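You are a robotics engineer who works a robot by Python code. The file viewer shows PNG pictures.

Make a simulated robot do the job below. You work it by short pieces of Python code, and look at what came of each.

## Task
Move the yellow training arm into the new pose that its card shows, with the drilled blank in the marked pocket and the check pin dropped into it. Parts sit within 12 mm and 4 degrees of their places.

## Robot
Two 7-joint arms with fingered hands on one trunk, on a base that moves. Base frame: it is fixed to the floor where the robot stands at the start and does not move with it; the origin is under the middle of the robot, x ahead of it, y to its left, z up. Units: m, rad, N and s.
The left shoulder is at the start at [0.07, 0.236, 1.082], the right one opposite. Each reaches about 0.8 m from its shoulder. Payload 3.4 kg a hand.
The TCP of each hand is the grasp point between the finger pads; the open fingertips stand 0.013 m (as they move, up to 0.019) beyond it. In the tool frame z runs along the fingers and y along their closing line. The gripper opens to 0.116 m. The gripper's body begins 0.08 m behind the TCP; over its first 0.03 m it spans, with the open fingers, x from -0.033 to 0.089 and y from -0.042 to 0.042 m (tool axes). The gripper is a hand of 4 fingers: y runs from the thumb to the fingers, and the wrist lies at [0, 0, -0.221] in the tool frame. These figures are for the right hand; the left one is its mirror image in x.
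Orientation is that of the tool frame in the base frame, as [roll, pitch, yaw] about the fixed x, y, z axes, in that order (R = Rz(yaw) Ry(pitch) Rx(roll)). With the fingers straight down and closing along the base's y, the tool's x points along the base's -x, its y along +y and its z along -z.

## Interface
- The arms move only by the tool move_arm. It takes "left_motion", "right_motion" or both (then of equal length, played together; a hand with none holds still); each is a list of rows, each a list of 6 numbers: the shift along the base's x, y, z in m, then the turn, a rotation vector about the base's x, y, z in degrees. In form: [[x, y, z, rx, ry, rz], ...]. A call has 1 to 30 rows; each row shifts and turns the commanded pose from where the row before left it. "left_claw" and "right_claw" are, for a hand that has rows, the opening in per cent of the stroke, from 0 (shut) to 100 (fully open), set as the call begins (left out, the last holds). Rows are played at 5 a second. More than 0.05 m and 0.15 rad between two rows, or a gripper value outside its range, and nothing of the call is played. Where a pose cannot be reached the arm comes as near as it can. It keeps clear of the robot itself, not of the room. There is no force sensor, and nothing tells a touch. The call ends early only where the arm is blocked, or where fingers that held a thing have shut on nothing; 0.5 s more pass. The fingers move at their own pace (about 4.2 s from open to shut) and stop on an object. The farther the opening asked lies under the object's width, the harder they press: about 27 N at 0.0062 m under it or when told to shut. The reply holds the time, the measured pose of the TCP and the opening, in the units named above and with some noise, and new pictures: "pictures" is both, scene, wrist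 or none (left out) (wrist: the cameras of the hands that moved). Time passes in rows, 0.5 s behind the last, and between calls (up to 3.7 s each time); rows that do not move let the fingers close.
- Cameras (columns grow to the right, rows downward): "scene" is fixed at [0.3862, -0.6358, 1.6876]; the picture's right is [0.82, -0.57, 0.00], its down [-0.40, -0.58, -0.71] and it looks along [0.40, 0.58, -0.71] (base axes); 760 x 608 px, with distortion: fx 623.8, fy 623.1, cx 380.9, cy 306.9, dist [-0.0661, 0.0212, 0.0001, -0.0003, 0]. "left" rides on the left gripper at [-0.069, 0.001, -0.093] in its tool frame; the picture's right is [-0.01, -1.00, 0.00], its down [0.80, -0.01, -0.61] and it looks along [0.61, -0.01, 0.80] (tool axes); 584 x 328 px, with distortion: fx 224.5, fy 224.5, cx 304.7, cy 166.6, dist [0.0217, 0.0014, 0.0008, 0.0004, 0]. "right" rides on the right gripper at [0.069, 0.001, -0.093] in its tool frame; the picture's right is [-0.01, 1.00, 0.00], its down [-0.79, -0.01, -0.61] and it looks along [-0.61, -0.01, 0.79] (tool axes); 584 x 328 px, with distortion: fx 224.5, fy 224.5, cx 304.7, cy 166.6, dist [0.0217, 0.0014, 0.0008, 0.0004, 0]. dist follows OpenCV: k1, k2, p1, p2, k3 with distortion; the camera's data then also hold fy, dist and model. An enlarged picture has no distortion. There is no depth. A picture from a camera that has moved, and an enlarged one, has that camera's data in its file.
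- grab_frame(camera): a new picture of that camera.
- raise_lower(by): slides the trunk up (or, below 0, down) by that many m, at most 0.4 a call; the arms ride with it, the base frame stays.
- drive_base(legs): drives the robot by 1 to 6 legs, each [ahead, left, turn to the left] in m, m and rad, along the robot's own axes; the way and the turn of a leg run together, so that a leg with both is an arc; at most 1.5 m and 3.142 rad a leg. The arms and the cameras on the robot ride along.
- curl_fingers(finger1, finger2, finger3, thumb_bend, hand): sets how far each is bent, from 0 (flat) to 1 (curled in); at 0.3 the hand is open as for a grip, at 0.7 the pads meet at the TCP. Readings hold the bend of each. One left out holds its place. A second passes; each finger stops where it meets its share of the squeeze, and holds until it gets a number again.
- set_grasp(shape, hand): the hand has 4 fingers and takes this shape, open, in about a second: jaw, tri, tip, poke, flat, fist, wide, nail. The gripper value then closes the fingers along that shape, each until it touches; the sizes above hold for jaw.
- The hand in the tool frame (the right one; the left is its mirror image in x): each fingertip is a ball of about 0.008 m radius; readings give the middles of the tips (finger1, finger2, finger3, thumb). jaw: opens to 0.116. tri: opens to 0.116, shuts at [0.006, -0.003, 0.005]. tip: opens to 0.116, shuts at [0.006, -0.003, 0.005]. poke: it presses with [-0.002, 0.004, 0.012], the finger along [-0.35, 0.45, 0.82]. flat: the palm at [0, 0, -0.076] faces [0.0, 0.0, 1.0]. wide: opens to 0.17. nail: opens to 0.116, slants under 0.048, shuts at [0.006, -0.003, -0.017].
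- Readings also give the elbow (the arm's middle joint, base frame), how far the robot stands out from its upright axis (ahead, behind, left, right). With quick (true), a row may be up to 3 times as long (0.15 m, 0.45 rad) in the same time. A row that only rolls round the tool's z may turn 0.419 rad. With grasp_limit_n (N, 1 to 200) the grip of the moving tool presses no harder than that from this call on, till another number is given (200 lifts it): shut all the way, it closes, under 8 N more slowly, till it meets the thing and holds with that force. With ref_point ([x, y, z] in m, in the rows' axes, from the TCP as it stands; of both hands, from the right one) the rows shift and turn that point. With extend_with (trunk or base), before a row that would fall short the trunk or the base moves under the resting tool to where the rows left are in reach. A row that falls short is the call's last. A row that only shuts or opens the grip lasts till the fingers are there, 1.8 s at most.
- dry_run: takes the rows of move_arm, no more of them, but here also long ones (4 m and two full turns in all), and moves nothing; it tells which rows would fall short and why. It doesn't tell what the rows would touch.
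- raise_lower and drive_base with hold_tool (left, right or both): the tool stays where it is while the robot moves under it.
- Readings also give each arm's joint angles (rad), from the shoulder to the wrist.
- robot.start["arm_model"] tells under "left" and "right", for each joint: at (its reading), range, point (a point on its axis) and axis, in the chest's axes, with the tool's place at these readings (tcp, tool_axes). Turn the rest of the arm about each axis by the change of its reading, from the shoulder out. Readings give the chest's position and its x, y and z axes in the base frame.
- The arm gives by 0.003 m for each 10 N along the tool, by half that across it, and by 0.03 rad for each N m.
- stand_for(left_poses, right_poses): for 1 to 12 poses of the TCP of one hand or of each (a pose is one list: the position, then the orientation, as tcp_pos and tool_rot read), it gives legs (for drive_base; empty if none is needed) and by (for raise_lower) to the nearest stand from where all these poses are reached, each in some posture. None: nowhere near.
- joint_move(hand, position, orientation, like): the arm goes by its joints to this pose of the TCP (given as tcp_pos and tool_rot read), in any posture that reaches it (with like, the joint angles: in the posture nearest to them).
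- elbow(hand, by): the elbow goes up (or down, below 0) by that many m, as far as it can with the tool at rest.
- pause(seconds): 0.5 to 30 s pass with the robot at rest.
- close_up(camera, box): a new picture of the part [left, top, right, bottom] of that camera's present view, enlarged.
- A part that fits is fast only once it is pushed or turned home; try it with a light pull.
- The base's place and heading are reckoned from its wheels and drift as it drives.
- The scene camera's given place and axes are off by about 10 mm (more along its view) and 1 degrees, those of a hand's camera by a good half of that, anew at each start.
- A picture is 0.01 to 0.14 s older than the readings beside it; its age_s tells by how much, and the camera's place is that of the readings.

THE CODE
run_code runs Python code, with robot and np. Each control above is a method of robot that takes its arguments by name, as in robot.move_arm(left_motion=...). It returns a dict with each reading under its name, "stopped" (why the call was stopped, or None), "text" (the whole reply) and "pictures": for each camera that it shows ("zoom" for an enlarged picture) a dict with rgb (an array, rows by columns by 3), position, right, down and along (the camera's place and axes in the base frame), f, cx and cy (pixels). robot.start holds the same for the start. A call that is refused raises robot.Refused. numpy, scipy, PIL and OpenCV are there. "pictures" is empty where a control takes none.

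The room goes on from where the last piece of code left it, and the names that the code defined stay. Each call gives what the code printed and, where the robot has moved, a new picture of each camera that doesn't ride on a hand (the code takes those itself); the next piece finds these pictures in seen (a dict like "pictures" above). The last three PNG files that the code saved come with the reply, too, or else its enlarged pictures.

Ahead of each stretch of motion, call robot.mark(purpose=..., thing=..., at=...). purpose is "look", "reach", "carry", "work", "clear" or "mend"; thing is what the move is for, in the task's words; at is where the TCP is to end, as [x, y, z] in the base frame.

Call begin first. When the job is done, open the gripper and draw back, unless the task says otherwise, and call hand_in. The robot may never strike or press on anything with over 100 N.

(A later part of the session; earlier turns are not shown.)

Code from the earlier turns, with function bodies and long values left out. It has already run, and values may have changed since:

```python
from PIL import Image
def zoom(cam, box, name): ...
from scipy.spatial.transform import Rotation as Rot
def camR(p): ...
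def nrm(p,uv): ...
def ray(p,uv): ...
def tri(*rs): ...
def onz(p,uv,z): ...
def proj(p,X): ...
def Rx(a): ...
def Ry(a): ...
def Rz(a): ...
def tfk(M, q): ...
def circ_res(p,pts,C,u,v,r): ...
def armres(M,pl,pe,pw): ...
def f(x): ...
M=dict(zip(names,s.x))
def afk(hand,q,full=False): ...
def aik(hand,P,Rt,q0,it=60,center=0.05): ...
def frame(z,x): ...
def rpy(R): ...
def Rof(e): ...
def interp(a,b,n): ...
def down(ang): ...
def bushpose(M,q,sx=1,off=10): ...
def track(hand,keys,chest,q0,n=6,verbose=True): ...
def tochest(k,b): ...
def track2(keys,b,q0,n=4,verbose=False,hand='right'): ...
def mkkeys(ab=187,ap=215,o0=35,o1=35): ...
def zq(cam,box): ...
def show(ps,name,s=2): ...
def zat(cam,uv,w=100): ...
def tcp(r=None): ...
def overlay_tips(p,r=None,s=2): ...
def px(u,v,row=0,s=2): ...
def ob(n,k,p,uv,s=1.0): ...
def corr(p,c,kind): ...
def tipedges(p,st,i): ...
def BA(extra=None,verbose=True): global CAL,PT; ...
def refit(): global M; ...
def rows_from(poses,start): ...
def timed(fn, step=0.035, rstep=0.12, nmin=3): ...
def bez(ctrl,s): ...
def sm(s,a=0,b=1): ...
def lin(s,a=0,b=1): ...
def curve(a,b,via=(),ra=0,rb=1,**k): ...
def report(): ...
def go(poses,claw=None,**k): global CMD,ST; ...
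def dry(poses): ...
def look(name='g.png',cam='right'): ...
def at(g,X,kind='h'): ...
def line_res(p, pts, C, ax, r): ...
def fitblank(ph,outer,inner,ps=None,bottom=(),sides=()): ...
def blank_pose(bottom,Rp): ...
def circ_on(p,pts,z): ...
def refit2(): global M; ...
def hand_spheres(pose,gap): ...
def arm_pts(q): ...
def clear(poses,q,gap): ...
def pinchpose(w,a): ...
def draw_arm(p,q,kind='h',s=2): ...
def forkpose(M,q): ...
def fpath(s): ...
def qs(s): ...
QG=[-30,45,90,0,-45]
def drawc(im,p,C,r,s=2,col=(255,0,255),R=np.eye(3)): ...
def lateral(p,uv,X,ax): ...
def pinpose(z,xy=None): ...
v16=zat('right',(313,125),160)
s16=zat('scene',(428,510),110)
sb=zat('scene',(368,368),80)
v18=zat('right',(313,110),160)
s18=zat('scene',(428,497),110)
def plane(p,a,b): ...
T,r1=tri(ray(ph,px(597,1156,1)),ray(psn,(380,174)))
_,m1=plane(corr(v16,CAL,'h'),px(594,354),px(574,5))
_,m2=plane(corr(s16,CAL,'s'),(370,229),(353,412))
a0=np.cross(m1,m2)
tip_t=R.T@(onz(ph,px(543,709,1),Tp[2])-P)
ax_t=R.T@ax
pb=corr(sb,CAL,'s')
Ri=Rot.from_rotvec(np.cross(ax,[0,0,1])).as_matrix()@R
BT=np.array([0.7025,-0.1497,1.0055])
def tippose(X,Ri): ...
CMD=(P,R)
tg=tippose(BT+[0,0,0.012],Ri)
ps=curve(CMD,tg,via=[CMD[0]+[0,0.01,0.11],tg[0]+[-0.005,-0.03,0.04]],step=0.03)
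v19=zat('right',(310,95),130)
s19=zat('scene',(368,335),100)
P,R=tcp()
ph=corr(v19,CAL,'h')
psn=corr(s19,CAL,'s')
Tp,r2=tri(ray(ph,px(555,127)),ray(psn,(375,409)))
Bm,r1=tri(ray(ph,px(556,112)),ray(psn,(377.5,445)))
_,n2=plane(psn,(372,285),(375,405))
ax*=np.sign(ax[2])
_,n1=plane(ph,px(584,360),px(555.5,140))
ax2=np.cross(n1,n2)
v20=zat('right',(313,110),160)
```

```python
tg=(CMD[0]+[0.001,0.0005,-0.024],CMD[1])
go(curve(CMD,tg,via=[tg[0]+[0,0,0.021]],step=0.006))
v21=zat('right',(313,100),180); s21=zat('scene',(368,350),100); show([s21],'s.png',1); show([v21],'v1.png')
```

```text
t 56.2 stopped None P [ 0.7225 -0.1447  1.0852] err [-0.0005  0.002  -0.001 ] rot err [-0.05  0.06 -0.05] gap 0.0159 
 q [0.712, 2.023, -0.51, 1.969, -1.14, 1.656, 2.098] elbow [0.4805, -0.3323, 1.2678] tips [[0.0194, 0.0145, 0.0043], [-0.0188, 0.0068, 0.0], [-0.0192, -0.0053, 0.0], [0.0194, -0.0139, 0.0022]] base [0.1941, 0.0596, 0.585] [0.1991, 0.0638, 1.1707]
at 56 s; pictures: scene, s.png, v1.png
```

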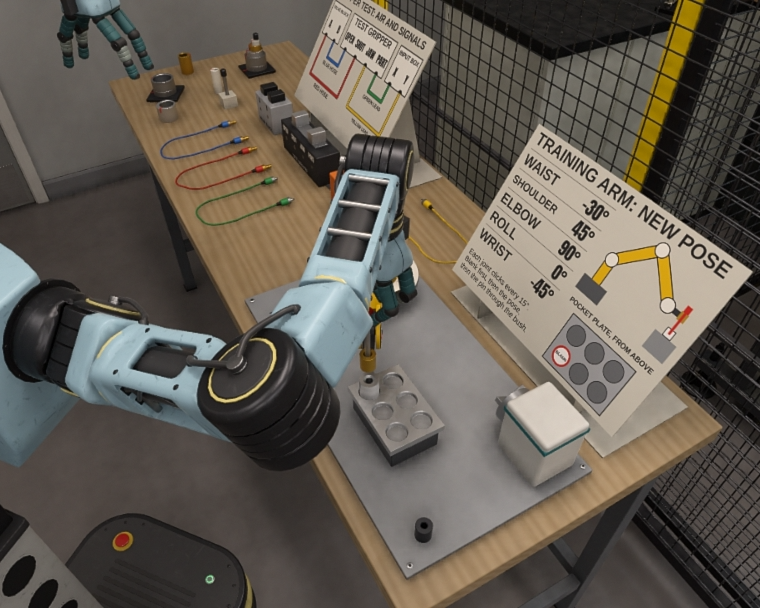

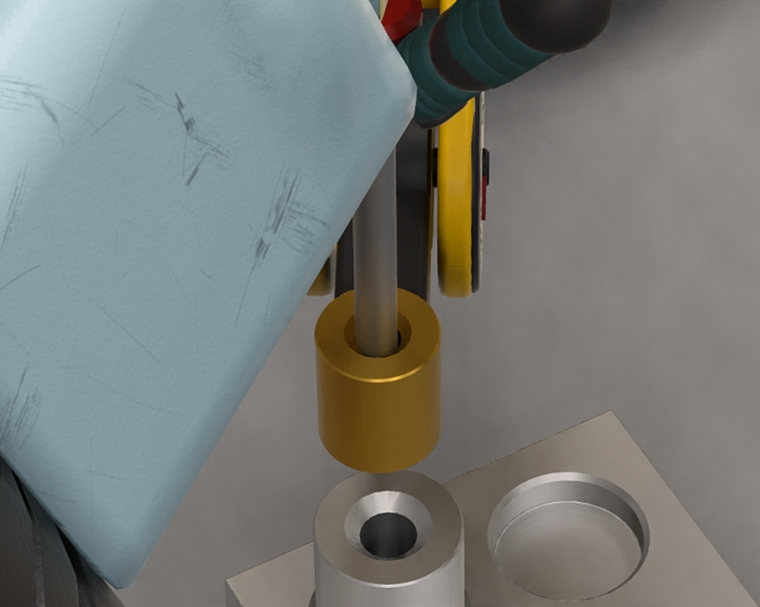

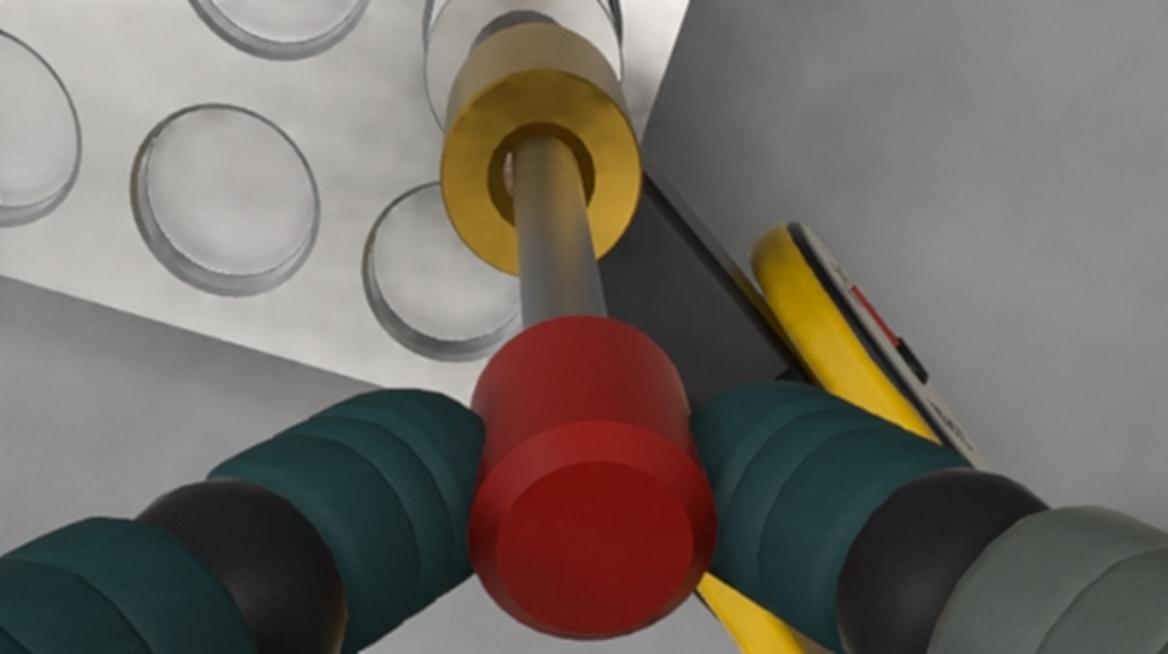

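```python
tg=(CMD[0]+[0.0001,-0.0012,-0.041],CMD[1])
print(clear([(tg[0]-[0,0,0.001],tg[1])],QG,0.035))
go(curve(CMD,tg,step=0.009))
v22=zat('right',(313,120),180); s22=zat('scene',(368,355),100)
robot.mark(purpose='clear',thing='check pin',at=[float(v) for v in CMD[0]])
go([CMD],claw=30)
v23=zat('right',(313,120),180); s23=zat('scene',(368,355),100); show([s22,s23],'s.png',1); show([v22,v23],'v1.png')
```

```text
[13]
t 58.0 stopped None P [ 0.7221 -0.1465  1.0445] err [-0.001   0.0014 -0.0007] rot err [-0.07  0.17 -0.05] gap 0.0159 
 q [0.719, 2.04, -0.642, 2.026, -1.18, 1.529, 2.089] elbow [0.4754, -0.3321, 1.2681] tips [[0.0194, 0.0145, 0.0043], [-0.0188, 0.0068, 0.0], [-0.0192, -0.0053, 0.0], [0.0194, -0.0139, 0.0022]] base [0.1941, 0.0596, 0.585] [0.1991, 0.0638, 1.1707]
t 59.2 stopped None P [ 0.7228 -0.1465  1.043 ] err [-0.0003  0.0014 -0.0022] rot err [-0.07  0.17 -0.05] gap 0.0336 
 q [0.719, 2.04, -0.646, 2.025, -1.18, 1.525, 2.087] elbow [0.4754, -0.3321, 1.2681] tips [[0.0186, 0.0251, 0.0051], [-0.0187, 0.024, 0.0036], [-0.0191, -0.0234, 0.0048], [0.0188, -0.0242, 0.0052]] base [0.1941, 0.0596, 0.585] [0.1991, 0.0638, 1.1707]
at 59 s; pictures: scene, s.png, v1.png
```

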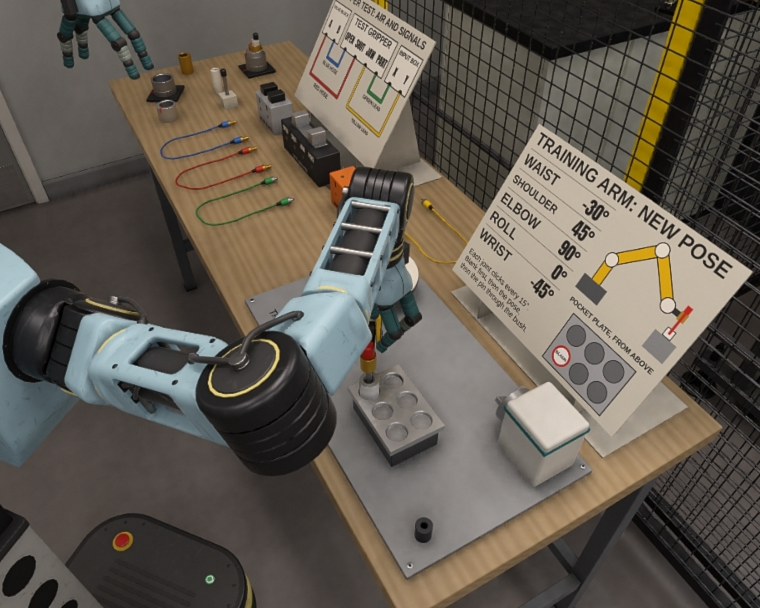

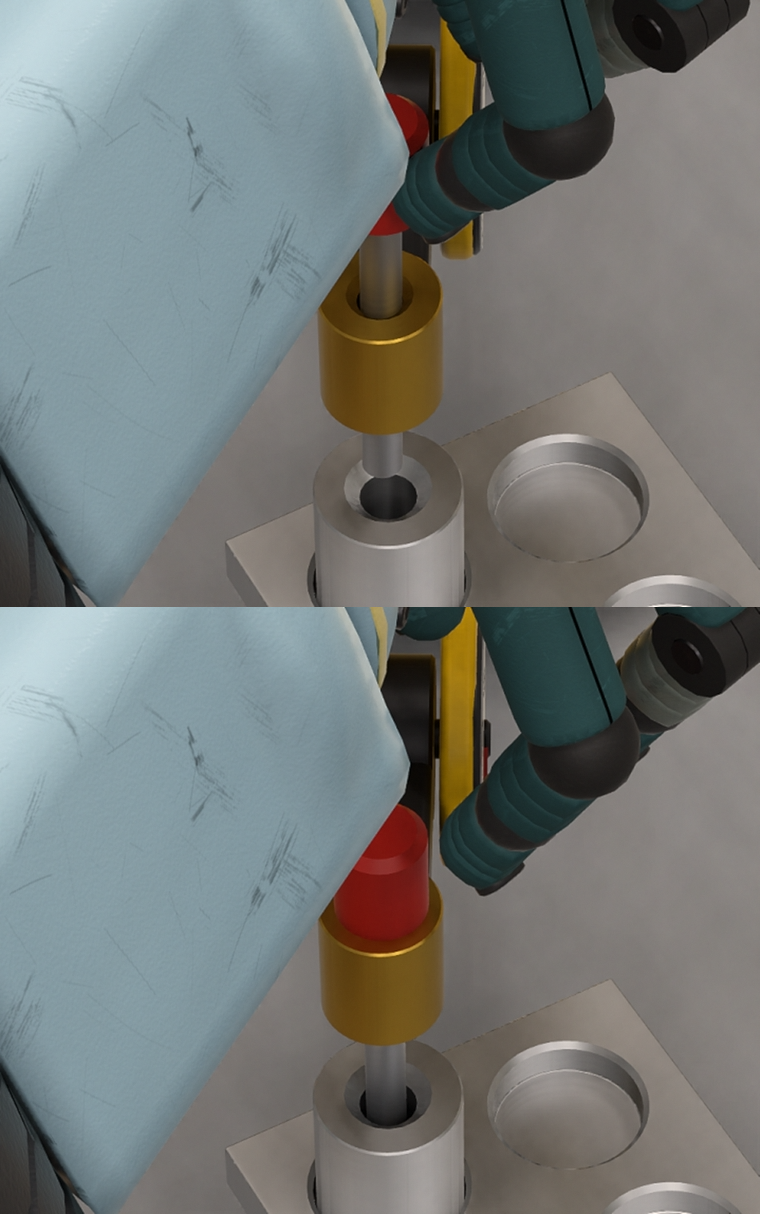

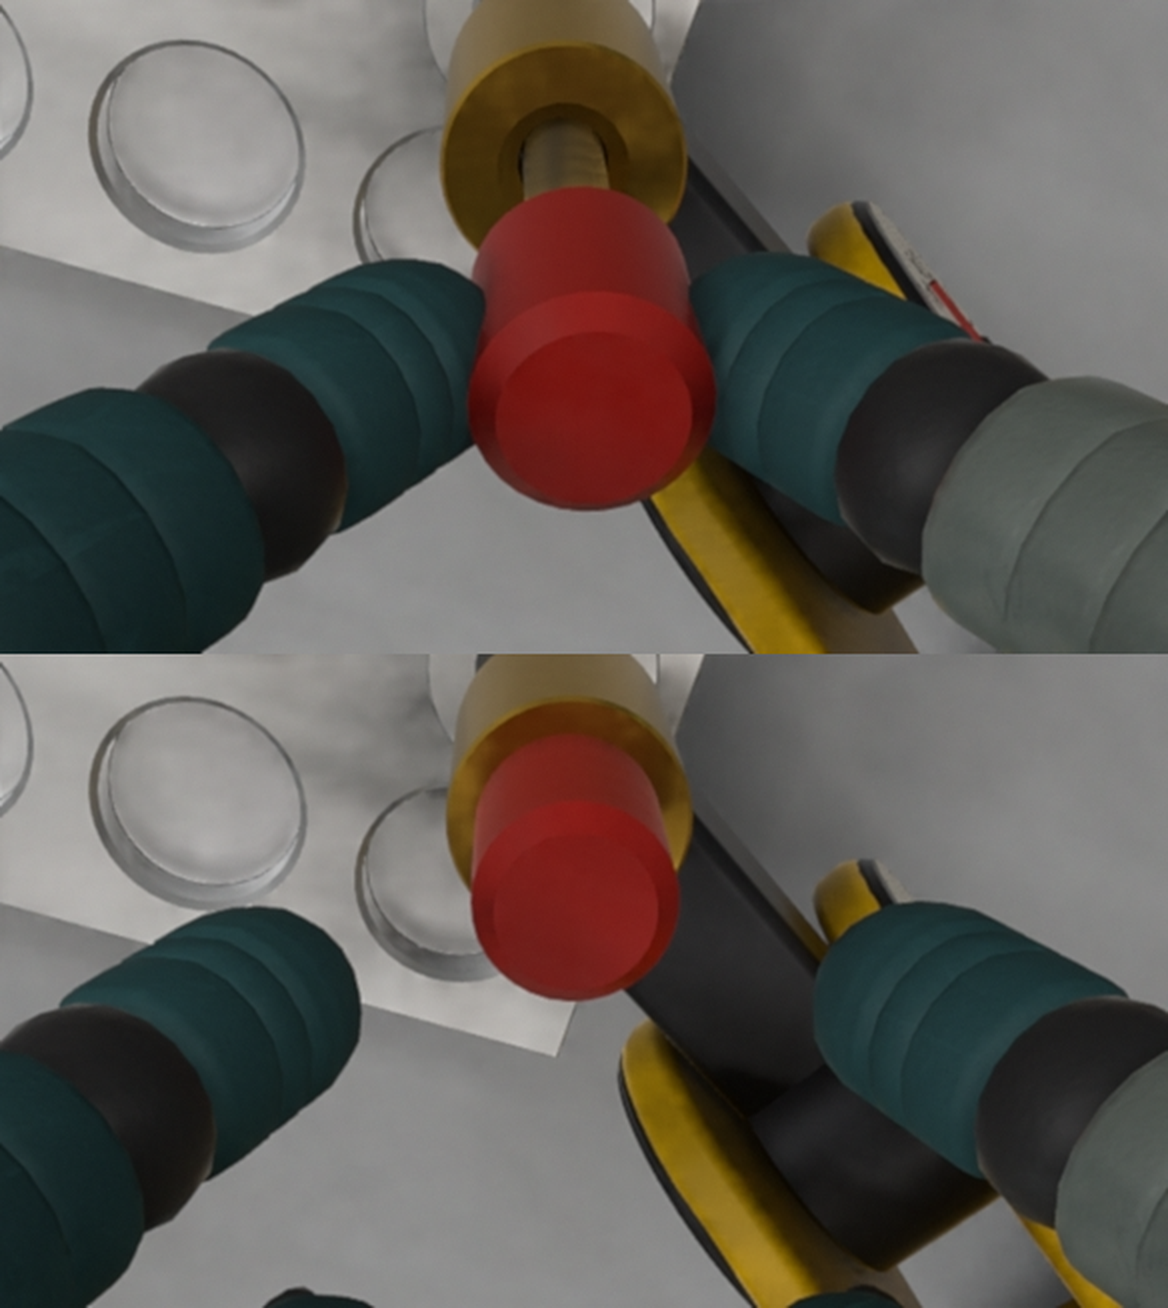

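```python
tg=(np.array([0.60,-0.01,1.18]),down(180))
ps=curve(CMD,tg,via=[CMD[0]+[-0.02,-0.01,0.07],CMD[0]+[-0.11,0,0.13]],ra=0.2,step=0.04)
print(clear(ps[:3],QG,0.06),clear(ps[3:],QG,0.116)); dry(ps)
robot.mark(purpose='clear',thing='check pin',at=[float(v) for v in tg[0]])
go(ps,claw=100)
g24=look(); F=tfk(M,QG)
zz=[zat('right',at(g24,F[k]-w*F['R0'][:,1]),100) for k,w in (('S',0.03),('E',0.027),('W',0.02))]
Image.fromarray(np.vstack([z['rgb'][::-1,::-1] for z in zz])).save('v1.png')
s24=zat('scene',(375,315),290); show([s24],'s.png',1)
```

```text
[19 45 71] [ 92 110 126 140 151 153]
every row is in reach
right fingertips at the last pose, as now bent (base frame): [[0.58, 0.016, 1.174], [0.618, 0.014, 1.175], [0.618, -0.034, 1.175], [0.58, -0.034, 1.174]]
t 61.5 stopped None P [ 0.5994 -0.0111  1.1789] err [-0.0006 -0.0011 -0.0011] rot err [-0.26 -0.23  0.21] gap 0.1157 
 q [0.368, 2.368, 0.206, 2.161, -0.606, 1.606, 2.688] elbow [0.4482, -0.2747, 1.3675] tips [[0.0188, 0.0655, 0.0054], [-0.0185, 0.0657, 0.0051], [-0.019, -0.0657, 0.0043], [0.0183, -0.0656, 0.0054]] base [0.1941, 0.0596, 0.585] [0.1993, 0.065, 1.1712]
at 62 s; pictures: scene, g.png, v1.png, s.png
```

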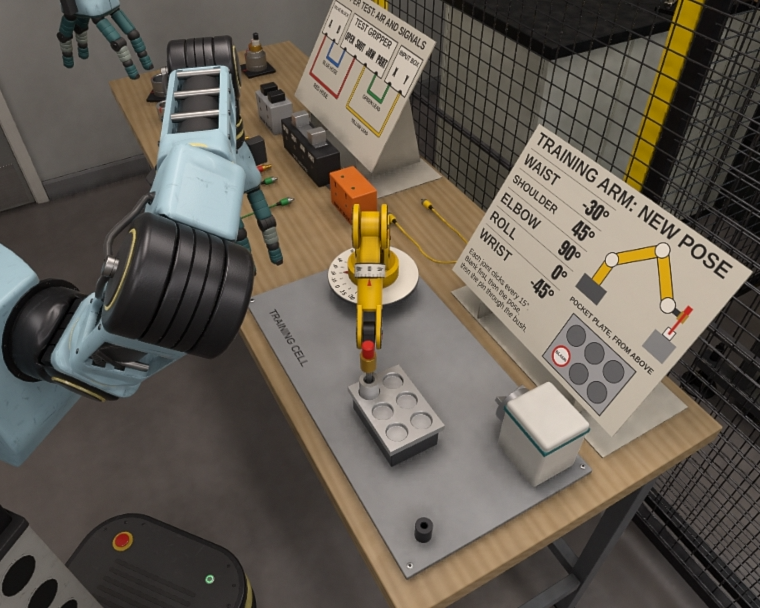

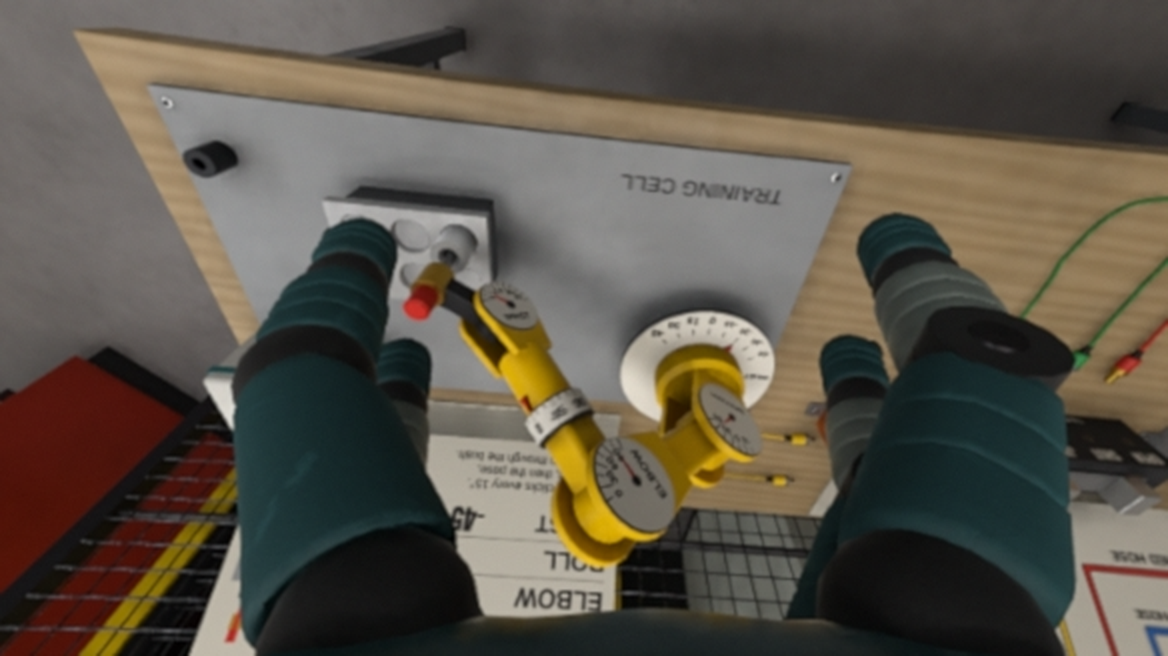

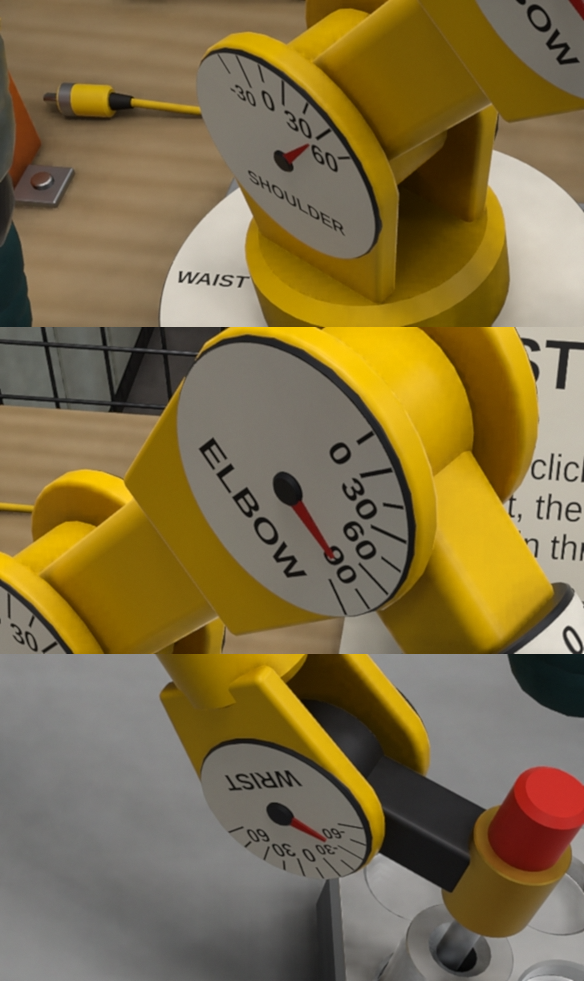

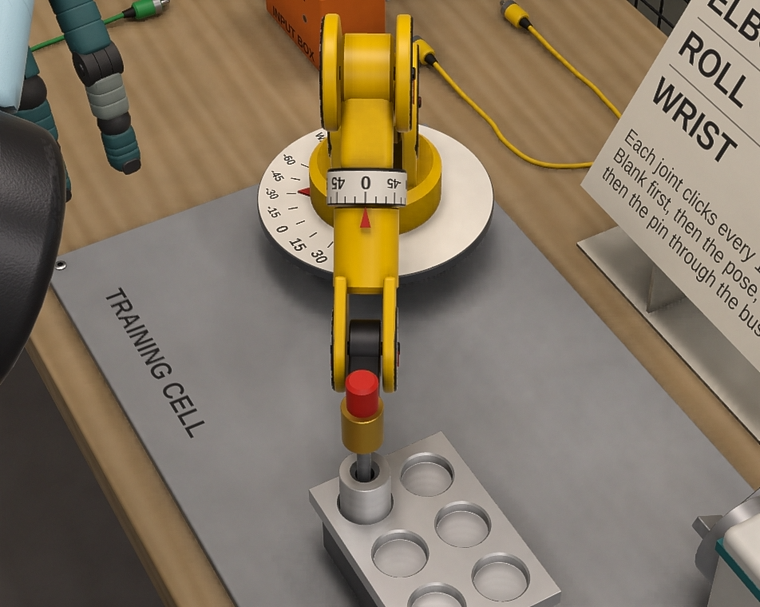

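Request:
hand_in()

```text
Handed in.
```

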